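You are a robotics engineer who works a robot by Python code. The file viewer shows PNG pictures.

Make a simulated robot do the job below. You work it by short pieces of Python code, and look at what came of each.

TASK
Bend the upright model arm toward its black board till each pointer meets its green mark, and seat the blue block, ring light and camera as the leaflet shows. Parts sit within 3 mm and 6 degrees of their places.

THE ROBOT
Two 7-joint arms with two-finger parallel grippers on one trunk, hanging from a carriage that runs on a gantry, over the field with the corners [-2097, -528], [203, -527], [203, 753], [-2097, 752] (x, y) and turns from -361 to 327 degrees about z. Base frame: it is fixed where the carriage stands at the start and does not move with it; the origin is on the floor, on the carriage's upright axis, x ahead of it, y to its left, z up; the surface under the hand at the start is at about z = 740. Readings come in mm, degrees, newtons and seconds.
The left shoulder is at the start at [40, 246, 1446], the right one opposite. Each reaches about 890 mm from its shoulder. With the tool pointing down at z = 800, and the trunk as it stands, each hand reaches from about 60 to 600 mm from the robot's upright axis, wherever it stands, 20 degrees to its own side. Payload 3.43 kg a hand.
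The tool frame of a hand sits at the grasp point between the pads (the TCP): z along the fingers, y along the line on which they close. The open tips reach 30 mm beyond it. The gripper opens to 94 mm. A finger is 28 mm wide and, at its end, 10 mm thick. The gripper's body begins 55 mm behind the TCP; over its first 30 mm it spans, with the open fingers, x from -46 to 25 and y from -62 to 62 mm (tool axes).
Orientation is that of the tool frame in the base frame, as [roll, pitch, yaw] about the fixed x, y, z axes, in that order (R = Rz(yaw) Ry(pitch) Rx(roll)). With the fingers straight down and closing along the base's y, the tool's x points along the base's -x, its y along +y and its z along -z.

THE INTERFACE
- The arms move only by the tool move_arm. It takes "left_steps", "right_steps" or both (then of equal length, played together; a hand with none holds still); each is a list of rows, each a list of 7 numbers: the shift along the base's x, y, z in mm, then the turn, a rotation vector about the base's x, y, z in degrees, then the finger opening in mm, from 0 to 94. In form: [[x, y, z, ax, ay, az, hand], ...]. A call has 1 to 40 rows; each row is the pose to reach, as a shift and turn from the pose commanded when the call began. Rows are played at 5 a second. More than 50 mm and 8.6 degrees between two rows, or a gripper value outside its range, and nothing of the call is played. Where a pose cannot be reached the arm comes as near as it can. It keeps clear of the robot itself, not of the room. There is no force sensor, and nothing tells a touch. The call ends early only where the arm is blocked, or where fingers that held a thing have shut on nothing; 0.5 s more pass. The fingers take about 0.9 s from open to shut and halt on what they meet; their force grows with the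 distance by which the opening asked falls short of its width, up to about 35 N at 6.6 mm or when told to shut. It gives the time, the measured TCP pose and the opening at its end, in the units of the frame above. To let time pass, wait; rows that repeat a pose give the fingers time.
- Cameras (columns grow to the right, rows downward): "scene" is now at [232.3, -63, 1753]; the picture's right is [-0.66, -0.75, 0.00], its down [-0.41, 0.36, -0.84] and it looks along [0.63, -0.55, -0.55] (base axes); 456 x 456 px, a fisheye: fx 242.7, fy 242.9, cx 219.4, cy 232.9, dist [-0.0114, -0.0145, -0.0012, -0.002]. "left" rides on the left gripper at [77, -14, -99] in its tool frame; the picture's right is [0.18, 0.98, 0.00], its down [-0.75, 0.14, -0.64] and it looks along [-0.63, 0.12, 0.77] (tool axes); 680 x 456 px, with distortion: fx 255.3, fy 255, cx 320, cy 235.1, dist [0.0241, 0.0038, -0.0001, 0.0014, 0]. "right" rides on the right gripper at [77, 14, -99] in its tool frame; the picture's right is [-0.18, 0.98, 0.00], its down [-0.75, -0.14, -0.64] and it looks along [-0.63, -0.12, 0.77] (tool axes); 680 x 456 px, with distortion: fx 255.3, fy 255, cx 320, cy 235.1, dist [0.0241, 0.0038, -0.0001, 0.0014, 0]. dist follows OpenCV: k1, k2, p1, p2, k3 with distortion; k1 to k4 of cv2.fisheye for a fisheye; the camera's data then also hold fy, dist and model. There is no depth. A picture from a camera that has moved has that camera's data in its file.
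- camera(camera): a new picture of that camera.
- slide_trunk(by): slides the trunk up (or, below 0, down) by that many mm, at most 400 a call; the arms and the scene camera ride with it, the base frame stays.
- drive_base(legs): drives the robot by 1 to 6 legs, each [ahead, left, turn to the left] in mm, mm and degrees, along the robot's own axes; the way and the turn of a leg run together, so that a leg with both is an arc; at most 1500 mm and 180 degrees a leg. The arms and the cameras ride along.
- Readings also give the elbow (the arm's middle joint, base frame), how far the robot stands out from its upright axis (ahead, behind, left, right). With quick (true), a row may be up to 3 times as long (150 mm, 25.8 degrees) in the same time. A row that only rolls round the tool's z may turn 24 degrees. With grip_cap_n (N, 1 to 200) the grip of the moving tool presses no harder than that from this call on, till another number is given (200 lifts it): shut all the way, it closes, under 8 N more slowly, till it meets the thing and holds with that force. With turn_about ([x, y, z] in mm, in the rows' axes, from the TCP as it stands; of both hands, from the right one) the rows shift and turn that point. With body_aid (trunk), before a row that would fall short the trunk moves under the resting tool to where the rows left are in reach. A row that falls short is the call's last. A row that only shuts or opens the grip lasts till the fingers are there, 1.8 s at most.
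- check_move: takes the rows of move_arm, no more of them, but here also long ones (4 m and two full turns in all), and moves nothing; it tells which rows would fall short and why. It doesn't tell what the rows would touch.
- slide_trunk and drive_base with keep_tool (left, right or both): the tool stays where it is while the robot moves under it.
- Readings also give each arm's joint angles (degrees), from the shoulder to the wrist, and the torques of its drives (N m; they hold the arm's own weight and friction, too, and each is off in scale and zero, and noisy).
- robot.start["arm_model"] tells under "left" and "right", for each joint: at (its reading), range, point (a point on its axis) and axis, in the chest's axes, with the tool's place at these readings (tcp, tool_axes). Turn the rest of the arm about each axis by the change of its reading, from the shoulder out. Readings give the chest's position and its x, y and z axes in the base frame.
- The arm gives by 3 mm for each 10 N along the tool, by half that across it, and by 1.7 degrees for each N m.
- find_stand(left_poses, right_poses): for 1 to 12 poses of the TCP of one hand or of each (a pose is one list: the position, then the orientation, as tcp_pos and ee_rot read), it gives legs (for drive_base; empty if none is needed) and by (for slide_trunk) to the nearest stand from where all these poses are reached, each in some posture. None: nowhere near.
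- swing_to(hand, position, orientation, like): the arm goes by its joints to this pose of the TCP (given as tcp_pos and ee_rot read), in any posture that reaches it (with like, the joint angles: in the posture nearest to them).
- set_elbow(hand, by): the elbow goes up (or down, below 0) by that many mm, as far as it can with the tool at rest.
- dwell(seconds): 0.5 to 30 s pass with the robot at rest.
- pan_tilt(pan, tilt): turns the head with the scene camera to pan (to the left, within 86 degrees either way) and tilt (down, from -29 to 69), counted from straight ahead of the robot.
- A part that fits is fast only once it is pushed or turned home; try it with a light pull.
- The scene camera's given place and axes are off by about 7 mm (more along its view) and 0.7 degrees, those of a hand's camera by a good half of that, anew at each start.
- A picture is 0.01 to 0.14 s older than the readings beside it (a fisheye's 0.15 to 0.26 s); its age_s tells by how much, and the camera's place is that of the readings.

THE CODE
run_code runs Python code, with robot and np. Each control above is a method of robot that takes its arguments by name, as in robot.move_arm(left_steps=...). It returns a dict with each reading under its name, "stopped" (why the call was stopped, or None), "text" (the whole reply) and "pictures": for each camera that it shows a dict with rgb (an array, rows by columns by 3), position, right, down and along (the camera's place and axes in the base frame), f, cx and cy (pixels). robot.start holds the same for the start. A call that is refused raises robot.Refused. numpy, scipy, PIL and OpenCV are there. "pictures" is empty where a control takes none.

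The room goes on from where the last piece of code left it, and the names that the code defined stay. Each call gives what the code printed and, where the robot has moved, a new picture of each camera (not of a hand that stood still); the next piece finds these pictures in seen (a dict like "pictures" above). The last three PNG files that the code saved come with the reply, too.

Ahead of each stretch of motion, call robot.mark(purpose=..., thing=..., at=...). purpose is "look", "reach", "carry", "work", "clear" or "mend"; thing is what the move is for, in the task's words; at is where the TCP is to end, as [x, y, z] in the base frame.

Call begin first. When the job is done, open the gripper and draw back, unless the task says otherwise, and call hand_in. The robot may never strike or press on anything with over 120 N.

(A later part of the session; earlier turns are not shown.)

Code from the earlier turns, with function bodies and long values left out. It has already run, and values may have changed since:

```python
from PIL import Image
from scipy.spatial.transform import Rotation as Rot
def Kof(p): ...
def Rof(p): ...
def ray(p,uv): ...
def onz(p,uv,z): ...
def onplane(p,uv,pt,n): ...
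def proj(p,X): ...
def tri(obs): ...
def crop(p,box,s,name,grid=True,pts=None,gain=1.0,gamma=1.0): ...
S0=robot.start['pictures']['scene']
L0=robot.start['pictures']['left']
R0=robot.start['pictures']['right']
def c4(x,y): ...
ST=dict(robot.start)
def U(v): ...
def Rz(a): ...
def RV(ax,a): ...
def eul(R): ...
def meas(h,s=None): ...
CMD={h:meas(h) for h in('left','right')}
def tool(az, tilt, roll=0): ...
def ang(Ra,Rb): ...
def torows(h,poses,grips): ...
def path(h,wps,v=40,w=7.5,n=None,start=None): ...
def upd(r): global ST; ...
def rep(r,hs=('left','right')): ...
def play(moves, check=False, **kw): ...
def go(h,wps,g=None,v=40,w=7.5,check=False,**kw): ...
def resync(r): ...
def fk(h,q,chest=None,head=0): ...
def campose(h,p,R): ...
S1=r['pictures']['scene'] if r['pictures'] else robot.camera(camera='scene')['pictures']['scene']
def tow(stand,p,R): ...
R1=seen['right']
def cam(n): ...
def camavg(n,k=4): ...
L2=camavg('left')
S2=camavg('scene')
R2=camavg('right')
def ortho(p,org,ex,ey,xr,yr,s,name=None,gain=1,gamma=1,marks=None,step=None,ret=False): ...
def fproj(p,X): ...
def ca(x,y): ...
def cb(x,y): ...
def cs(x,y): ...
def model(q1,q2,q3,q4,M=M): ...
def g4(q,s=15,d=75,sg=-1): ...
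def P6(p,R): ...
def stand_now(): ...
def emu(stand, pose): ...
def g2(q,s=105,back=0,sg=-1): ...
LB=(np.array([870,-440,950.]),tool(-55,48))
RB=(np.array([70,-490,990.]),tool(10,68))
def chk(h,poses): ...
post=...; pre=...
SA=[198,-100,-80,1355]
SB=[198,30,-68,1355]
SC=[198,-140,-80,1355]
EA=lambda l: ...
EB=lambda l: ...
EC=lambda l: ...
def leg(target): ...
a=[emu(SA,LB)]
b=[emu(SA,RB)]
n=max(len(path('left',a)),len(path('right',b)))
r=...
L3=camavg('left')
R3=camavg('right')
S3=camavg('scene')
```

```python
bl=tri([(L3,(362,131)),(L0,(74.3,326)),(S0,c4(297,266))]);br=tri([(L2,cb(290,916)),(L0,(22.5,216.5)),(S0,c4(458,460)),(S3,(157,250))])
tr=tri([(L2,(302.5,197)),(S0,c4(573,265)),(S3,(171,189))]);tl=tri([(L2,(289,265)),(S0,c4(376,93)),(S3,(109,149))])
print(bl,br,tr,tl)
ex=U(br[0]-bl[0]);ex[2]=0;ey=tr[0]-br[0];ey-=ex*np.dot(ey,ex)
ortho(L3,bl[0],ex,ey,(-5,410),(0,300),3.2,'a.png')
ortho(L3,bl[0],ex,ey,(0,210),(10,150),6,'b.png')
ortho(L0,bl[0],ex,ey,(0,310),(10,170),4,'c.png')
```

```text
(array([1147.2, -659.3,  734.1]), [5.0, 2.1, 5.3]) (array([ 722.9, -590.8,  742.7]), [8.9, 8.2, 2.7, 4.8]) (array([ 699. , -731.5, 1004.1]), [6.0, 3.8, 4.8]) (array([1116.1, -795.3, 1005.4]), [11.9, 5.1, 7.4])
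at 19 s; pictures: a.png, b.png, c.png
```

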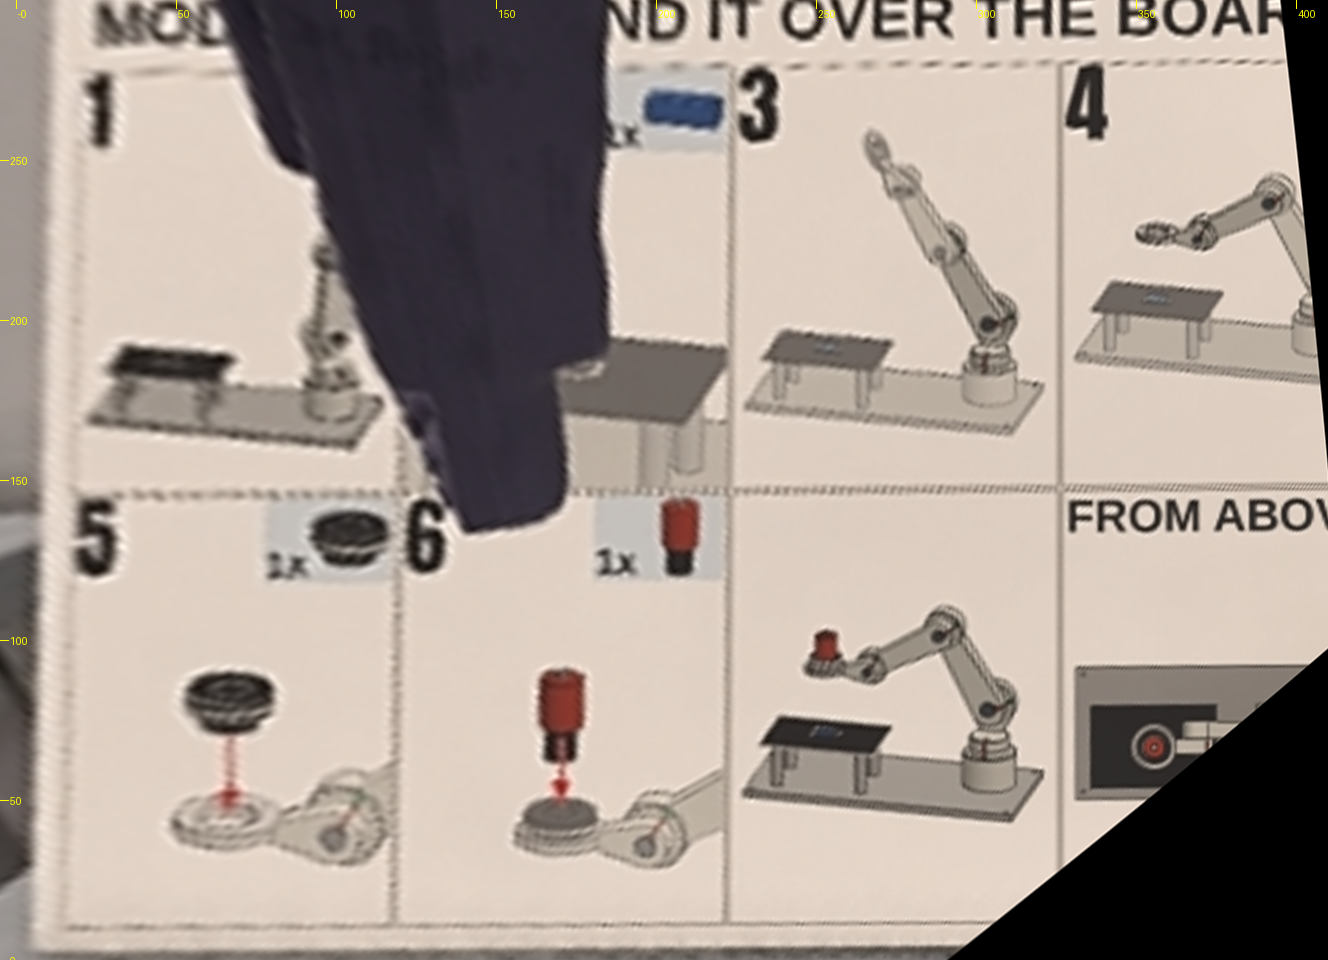

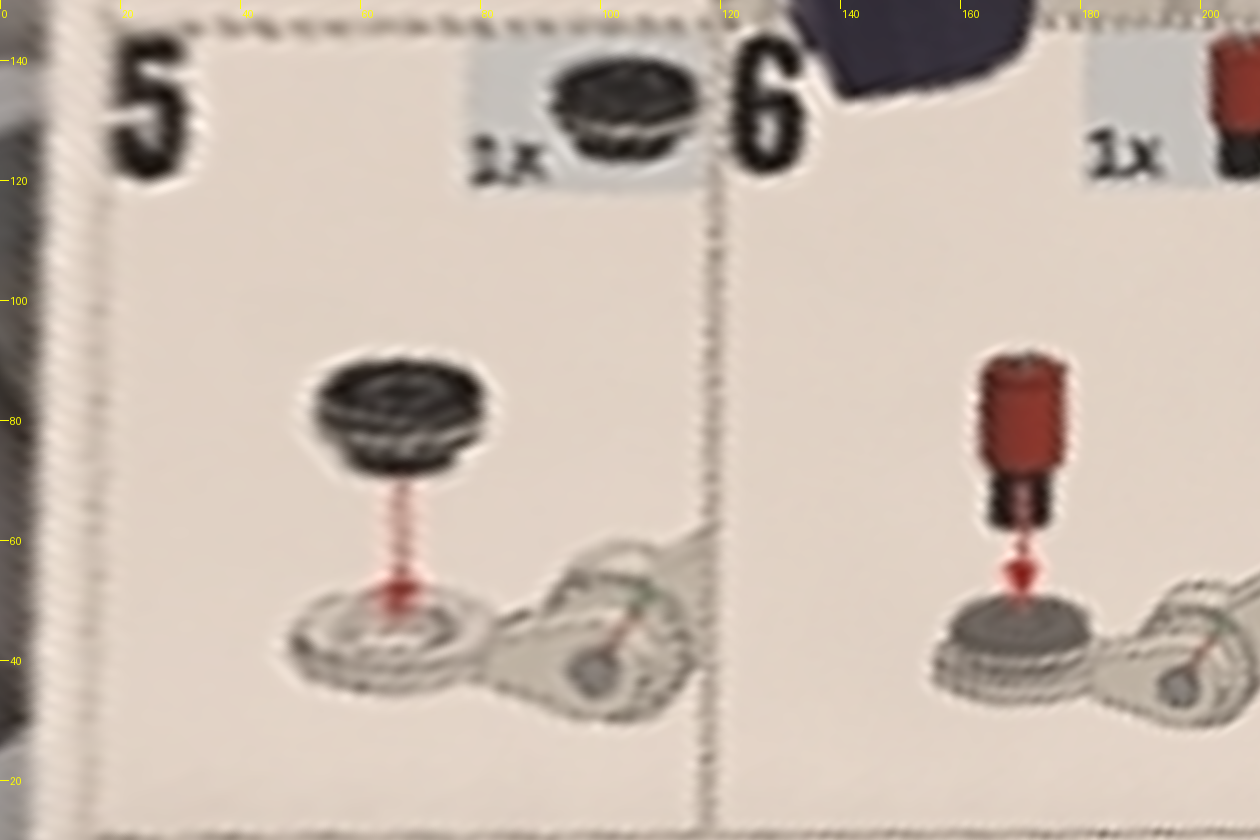

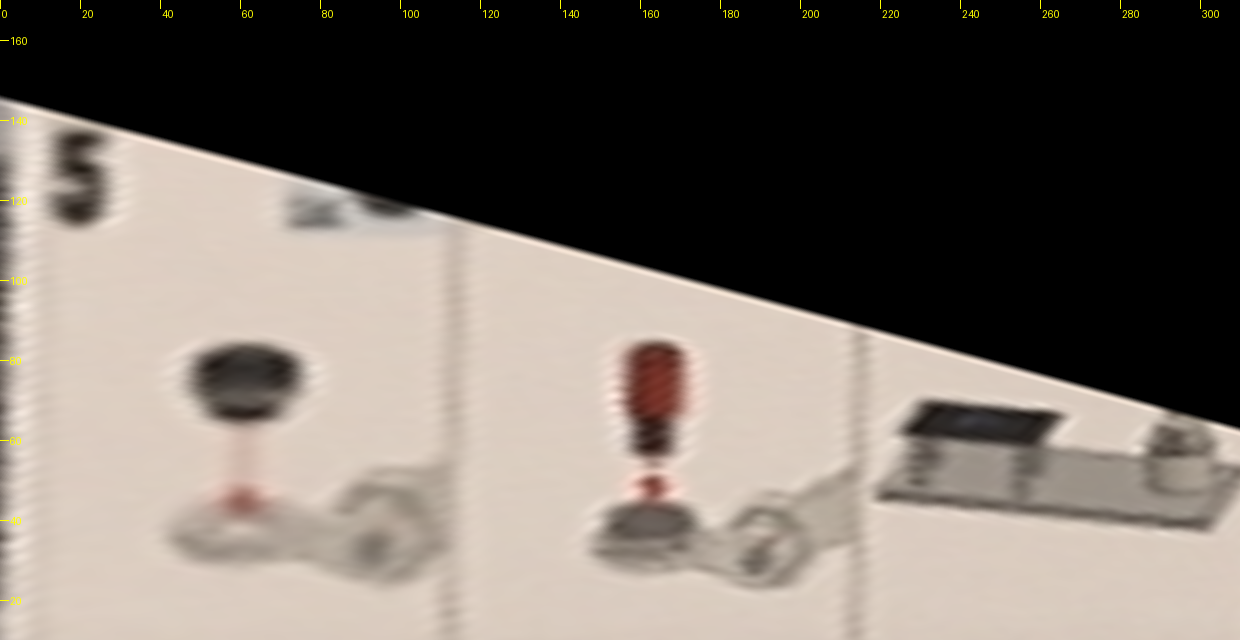

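```python
ortho(S3,[0,0,748],[1,0,0],[0,1,0],(760,940),(-570,-230),3,'a.png')
ortho(S3,[0,0,830],[1,0,0],[0,1,0],(500,740),(-500,-300),4,'b.png')
crop(R3,(255,0,385,260),5,'c.png',gain=1.3)
```

```text
at 19 s; pictures: a.png, b.png, c.png
```

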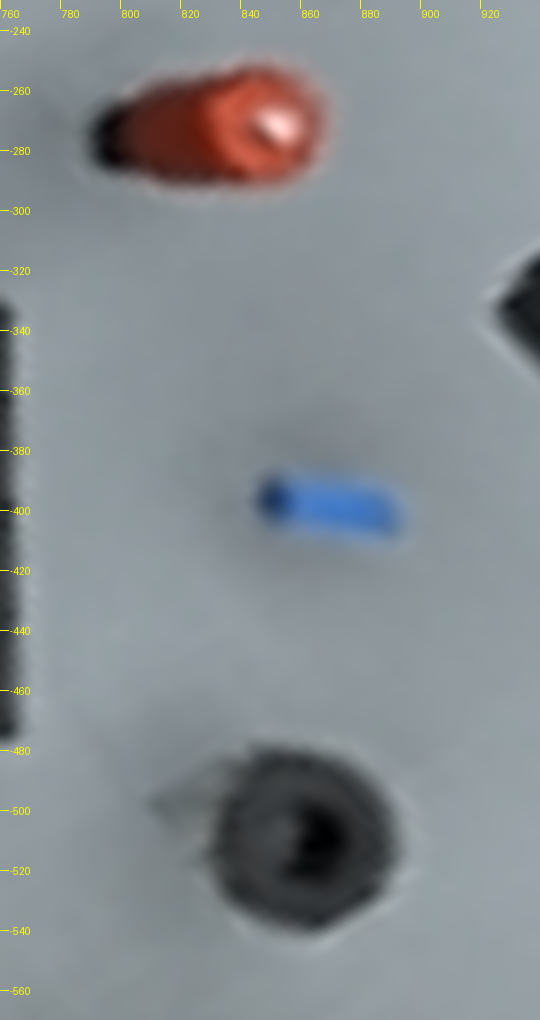

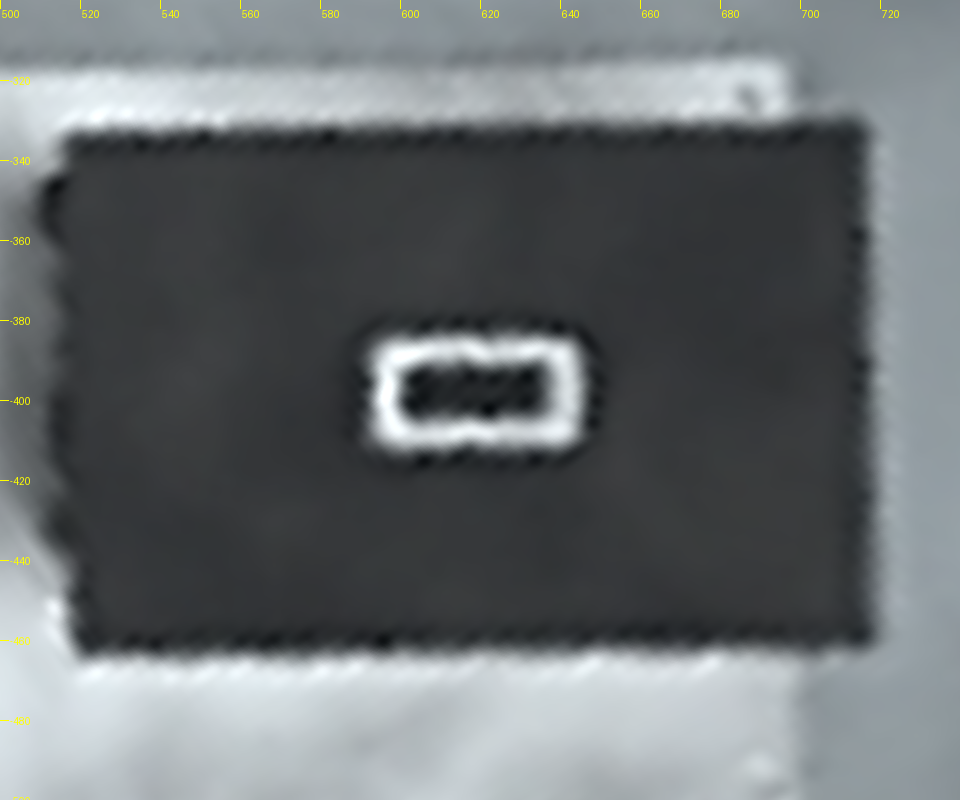

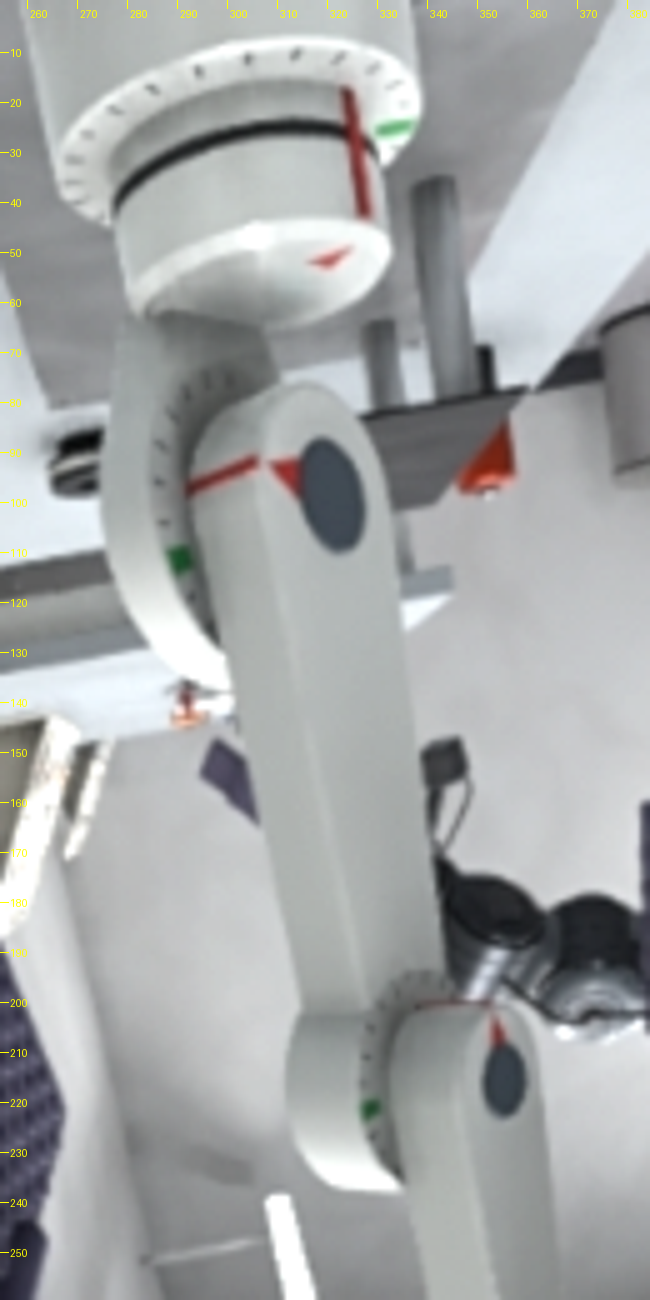

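```python
robot.mark(purpose="reach",thing="blue block",at=[868,-400,775])
W=[([868,-400,850],tool(-6,0))]
chk('left',W+[([868,-400,770],tool(-6,0)),([800,-400,885],tool(0,0)),([617,-400,885],tool(0,0)),([617,-400,860],tool(0,0))])
r=go('left',W)
L4=camavg('left')
ortho(L4,[0,0,752],[1,0,0],[0,1,0],(830,910),(-435,-365),12,'a.png')
```

```text
left every row is in reach
stopped: None t 21.6 robot [199.4, -93.8, -79.5] chest [199.1, -99.0, 1354.6]
left [ 870.  -399.8  850.4] [179.9, -0.2, 173.9] grip 49.6 | off [2.  0.2 0.4] [ 0.1  0.2 -0.1] 
  q [19.9, 41.4, 15.5, 49.2, -80.5, -58.9, 119.5] tq [12.63, 15.53, 3.74, 7.07, 0.07, -0.21, 0.0] elbow [692.9, -161.3, 1130.0]
at 22 s; pictures: scene, left, a.png
```

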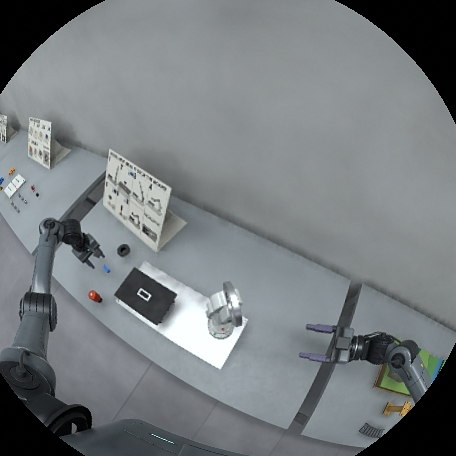

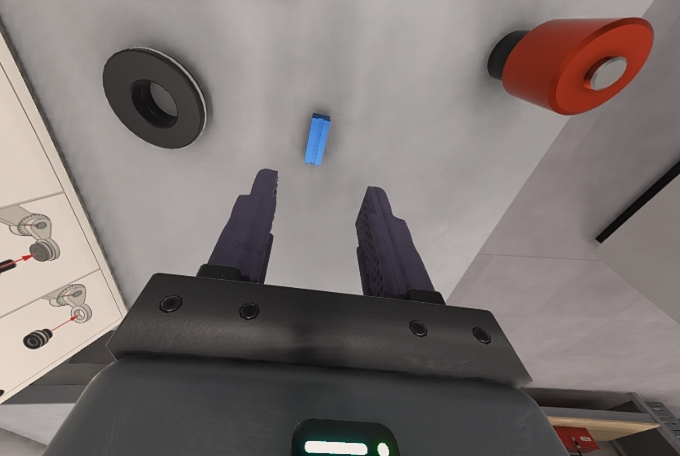

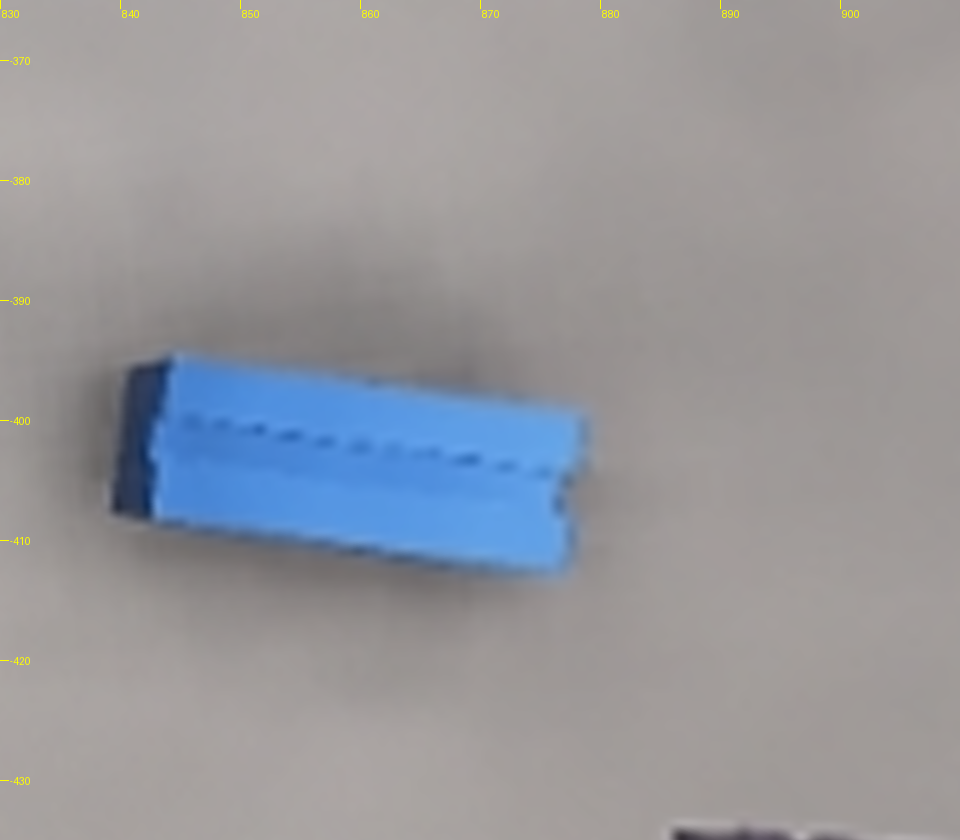

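```python
def toolcam(h,rgb=None):
    s=1 if h=='left' else -1
    src=robot.start['pictures'][h];p0,R0_=meas(h,robot.start)
    return dict(campose(h,np.zeros(3),np.eye(3)),rgb=rgb)
tc=toolcam('left');np.set_printoptions(precision=3);print(tc['position'],tc['right'],tc['down'],tc['along']);np.set_printoptions(precision=1)
def tips(w): return fproj(tc,[[x,s*w/2,z] for s in(-1,1) for x in(-14,14) for z in(30,0)])
crop(L4,(215,155,435,305),6,'a.png',pts=tips(49.6),gamma=.55)
crop(L2,(140,150,260,290),8,'b.png',pts=tips(94.2),gamma=.7)
crop(L2,(375,180,495,320),8,'c.png',pts=tips(94.2),gamma=.7)
```

```text
[ 76.873 -15.362 -98.427] [0.186 0.982 0.   ] [-0.754  0.143 -0.642] [-0.63   0.119  0.767]
at 22 s; pictures: a.png, b.png, c.png
```

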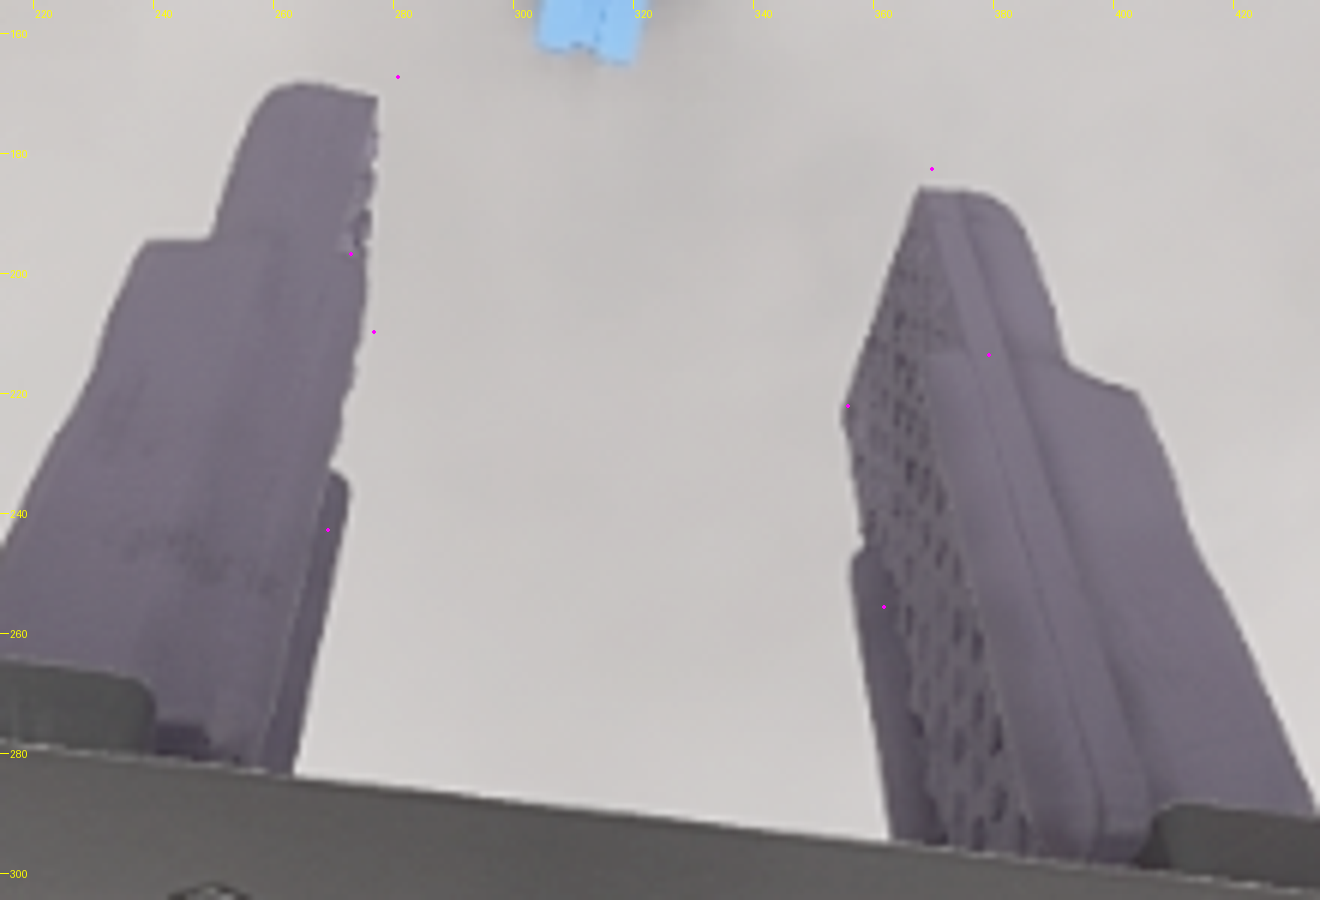

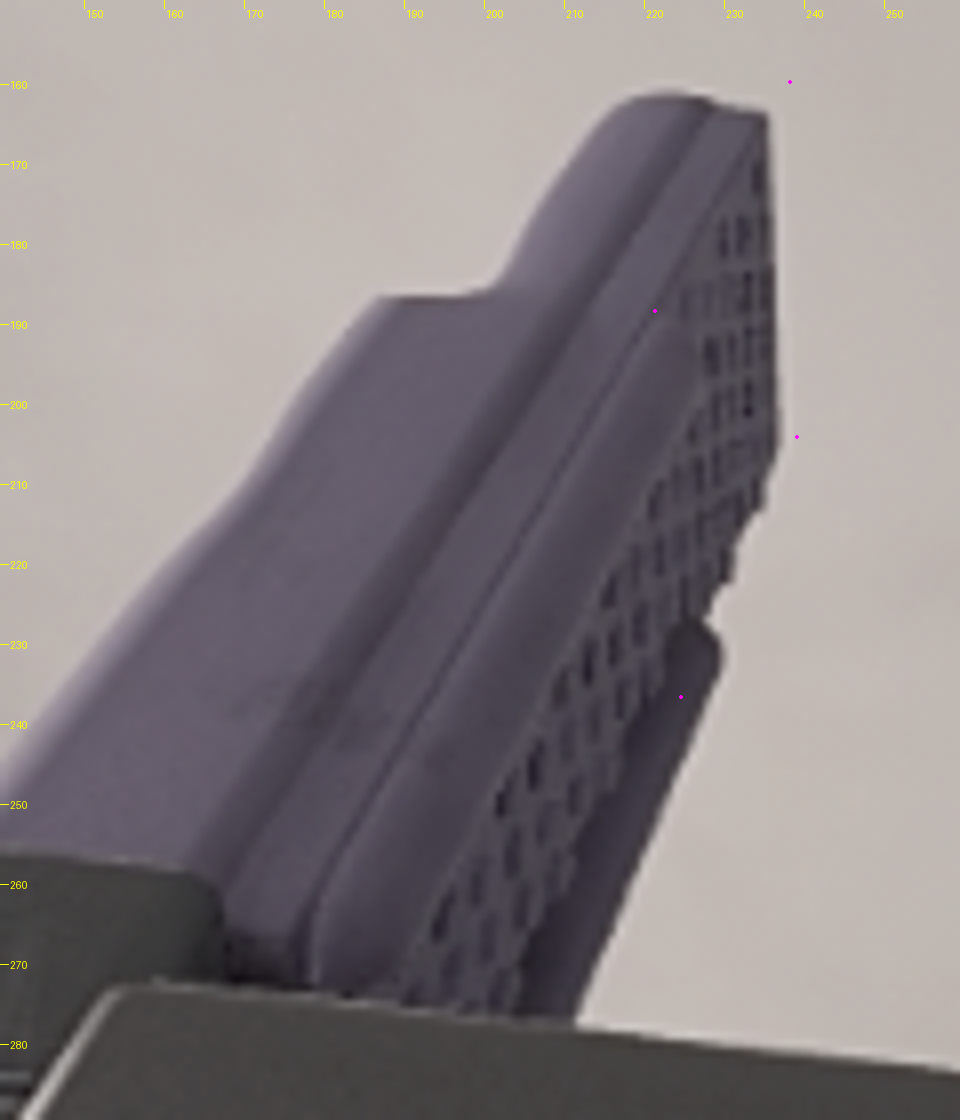

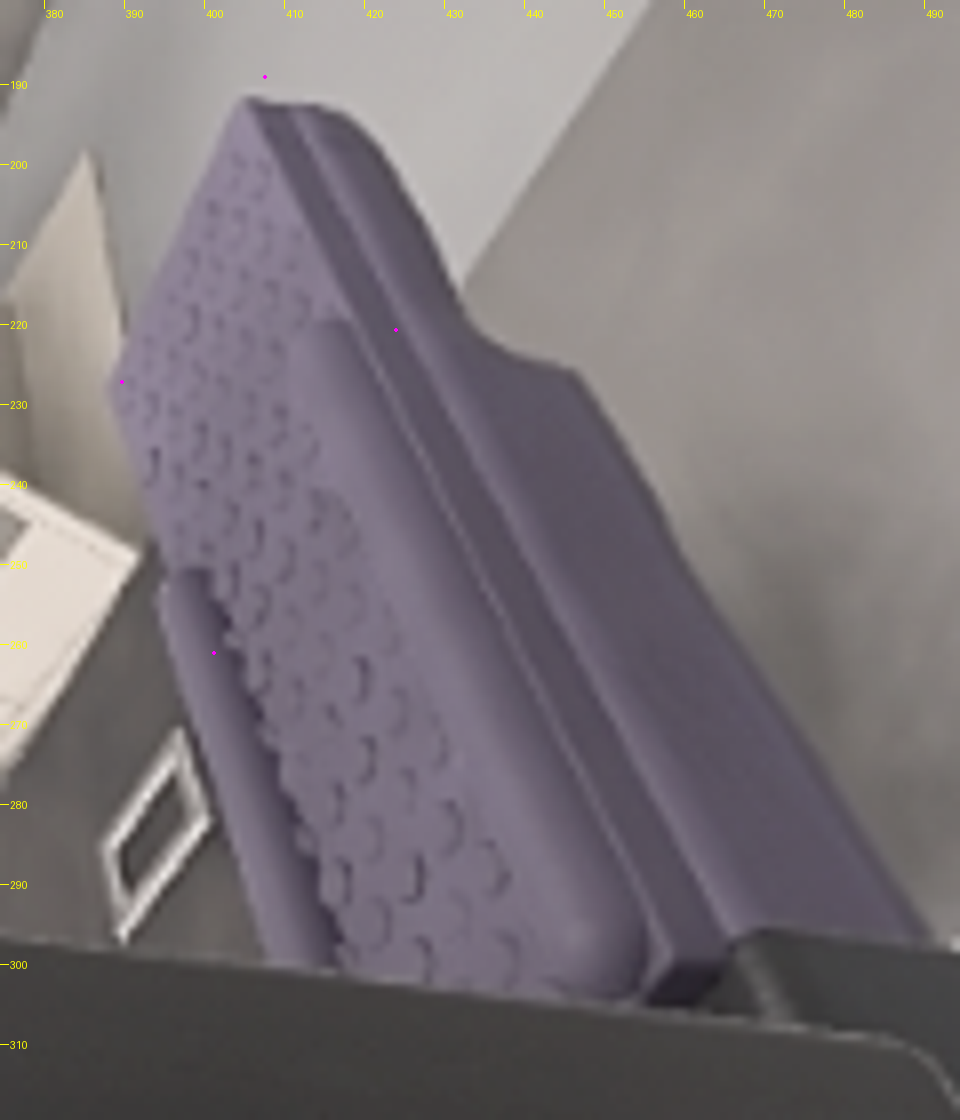

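```python
np.set_printoptions(precision=2)
def rel(p,pos,e):
    R=Rot.from_euler('xyz',e,degrees=True).as_matrix();return R.T@(p['position']-pos),R.T@Rof(p)
Ls=[(L0,[388.6,-52.0,1060.5],[179.9,0,179.9]),(L2,[329.6,-227.5,1028.9],[-91.9,-0.2,-174.9]),(L3,[872,-439.5,950.9],[-179.8,48.2,125.4]),(L4,[870,-399.8,850.4],[179.9,-0.2,173.9])]
Rs=[(R0,[384.7,-513.1,1039.9],[-179.9,0,180]),(R1,[384.8,-599.8,1100.3],[-179.9,0,180]),(R2,[-280,-378.9,1099.8],[-179.8,0,105.4]),(R3,[70.4,-490.7,990.8],[179.5,67.8,-170.3])]
for l in(Ls,Rs):
    for a in l:
        t,R=rel(*a);print(t,eul(R))
for i in range(3):
    r=robot.camera(camera='left');print({k:v for k,v in r.items() if k not in('pictures',)},r['pictures']['left']['position'])
```

```text
[ 76.87 -15.36 -98.43] [-39.91  -0.01  79.26]
[  76.61  -14.72 -100.14] [-40.04  -0.06  79.4 ]
[ 77.26 -12.76 -99.87] [-39.92  -0.1   79.34]
[ 80.09 -14.99 -98.65] [-39.95  -0.12  79.4 ]
[ 77.5   13.13 -99.52] [-39.87   0.03 100.51]
[ 77.4   15.23 -98.23] [-39.93  -0.01 100.6 ]
[ 78.05  14.93 -99.05] [-39.91   0.13 100.76]
[ 76.74  15.66 -97.41] [-40.01   0.01 100.53]
{'stopped': None, 'text': 'taken', 'taken': ''} [ 789.1 -406.4  949.3]
{'stopped': None, 'text': 'taken', 'taken': ''} [ 789.1 -406.4  949.3]
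{'stopped': None, 'text': 'taken', 'taken': ''} [ 789.1 -406.4  949.3]
at 22 s; pictures: none, as the robot has not moved
```

```python
NOM={'left':np.array([77.3,-14.5,-99.0]),'right':np.array([77.3,14.5,-99.0])}
NR={'left':Rot.from_euler('xyz',[-39.94,0,79.38],degrees=True).as_matrix(),'right':Rot.from_euler('xyz',[-39.94,0,100.62],degrees=True).as_matrix()}
def camtcp(h,p):
    R=Rof(p)@NR[h].T;return p['position']-R@NOM[h],R
def shot(h,k=4):
    p=camavg(h,k);p['cam']=h
    if h!='scene':
        p['read']=meas(h);p['cmd']=CMD[h];p['grip']=ST[h+'_grip_width']
        t,R=camtcp(h,p);print(h,'cam-derived tcp - cmd',t-CMD[h][0],np.degrees(Rot.from_matrix(R@CMD[h][1].T).as_rotvec()),' read - cmd',p['read'][0]-CMD[h][0])
    return p
for h,l in(('left',Ls),('right',Rs)):
    for p,pos,e in l: p['cam']=h;p['read']=(np.array(pos,float),Rot.from_euler('xyz',e,degrees=True).as_matrix())
for p in(S0,S1,S2,S3): p['cam']='scene'
L4['cmd']=CMD['left'];print(camtcp('left',L4)[0]-CMD['left'][0])
r=go('left',[([859.5,-402.2,798],tool(-7.7,0))],g=40,v=20)
L5=shot('left')
ortho(L5,[0,0,752],[1,0,0],[0,1,0],(830,910),(-435,-365),12,'a.png')
```

```text
[-0.78 -0.22  0.07]
stopped: None t 22.8 robot [199.4, -93.8, -79.5] chest [199.0, -98.9, 1354.6]
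left [ 860.8 -401.2  796.9] [-179.7, 0.1, 172.5] grip 39.6 | off [ 1.3  1.  -1.1] [-0.31 -0.06  0.2 ] 
  q [18.8, 39.6, 10.6, 44.4, -67.2, -54.5, 108.4] tq [11.45, 14.3, 3.86, 6.83, -0.1, -0.03, 0.1] elbow [684.4, -163.9, 1121.1]
left cam-derived tcp - cmd [0.26 1.17 0.4 ] [-0.19 -0.01  0.14]  read - cmd [ 1.3  1.  -1.1]
at 23 s; pictures: scene, left, a.png
```

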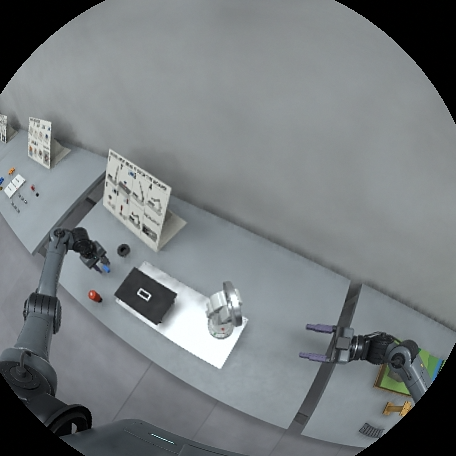

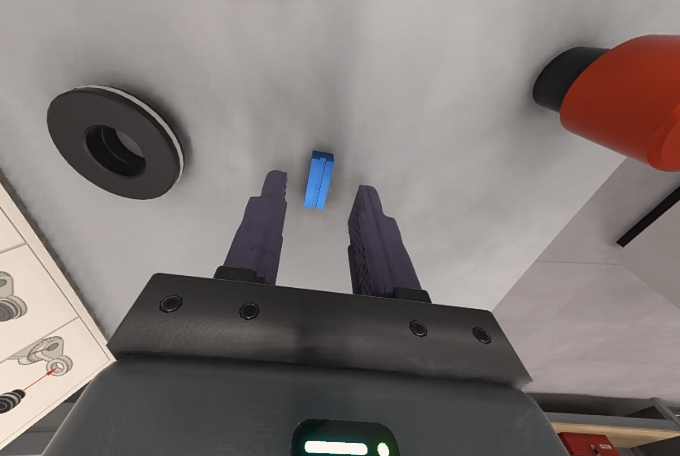

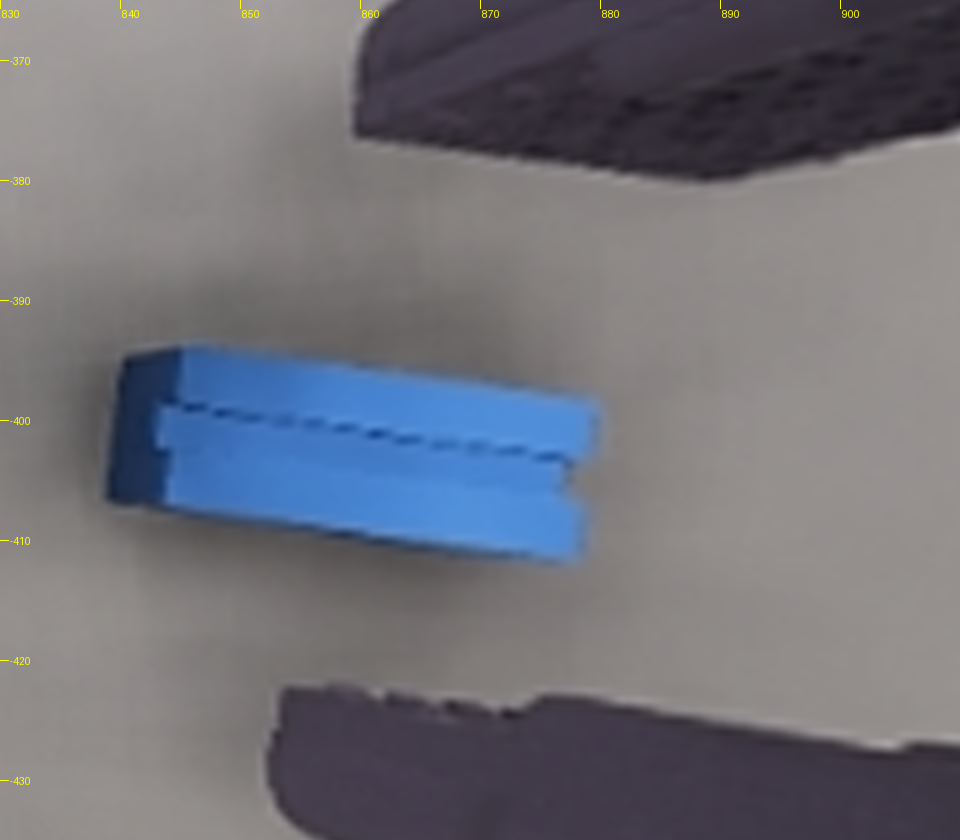

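```python
ims=[ortho(p,[0,0,762],[1,0,0],[0,1,0],(800,895),(-555,-465),6,gamma=.6,ret=True) for p in(L4,L5,L0,R3)]
def sheet(ims,name,cols=2):
    w=max(i.width for i in ims);h=max(i.height for i in ims);o=Image.new('RGB',(w*cols,h*((len(ims)+cols-1)//cols)))
    for k,i in enumerate(ims): o.paste(i,((k%cols)*w,(k//cols)*h))
    o.save(name)
sheet(ims,'a.png')
ims=[ortho(p,[0,0,830],[1,0,0],[0,1,0],(570,660),(-435,-370),6,gamma=.8,ret=True) for p in(L0,L2,R0,S0,S3,S2)]
sheet(ims,'b.png')
```

```text
at 23 s; pictures: a.png, b.png
```

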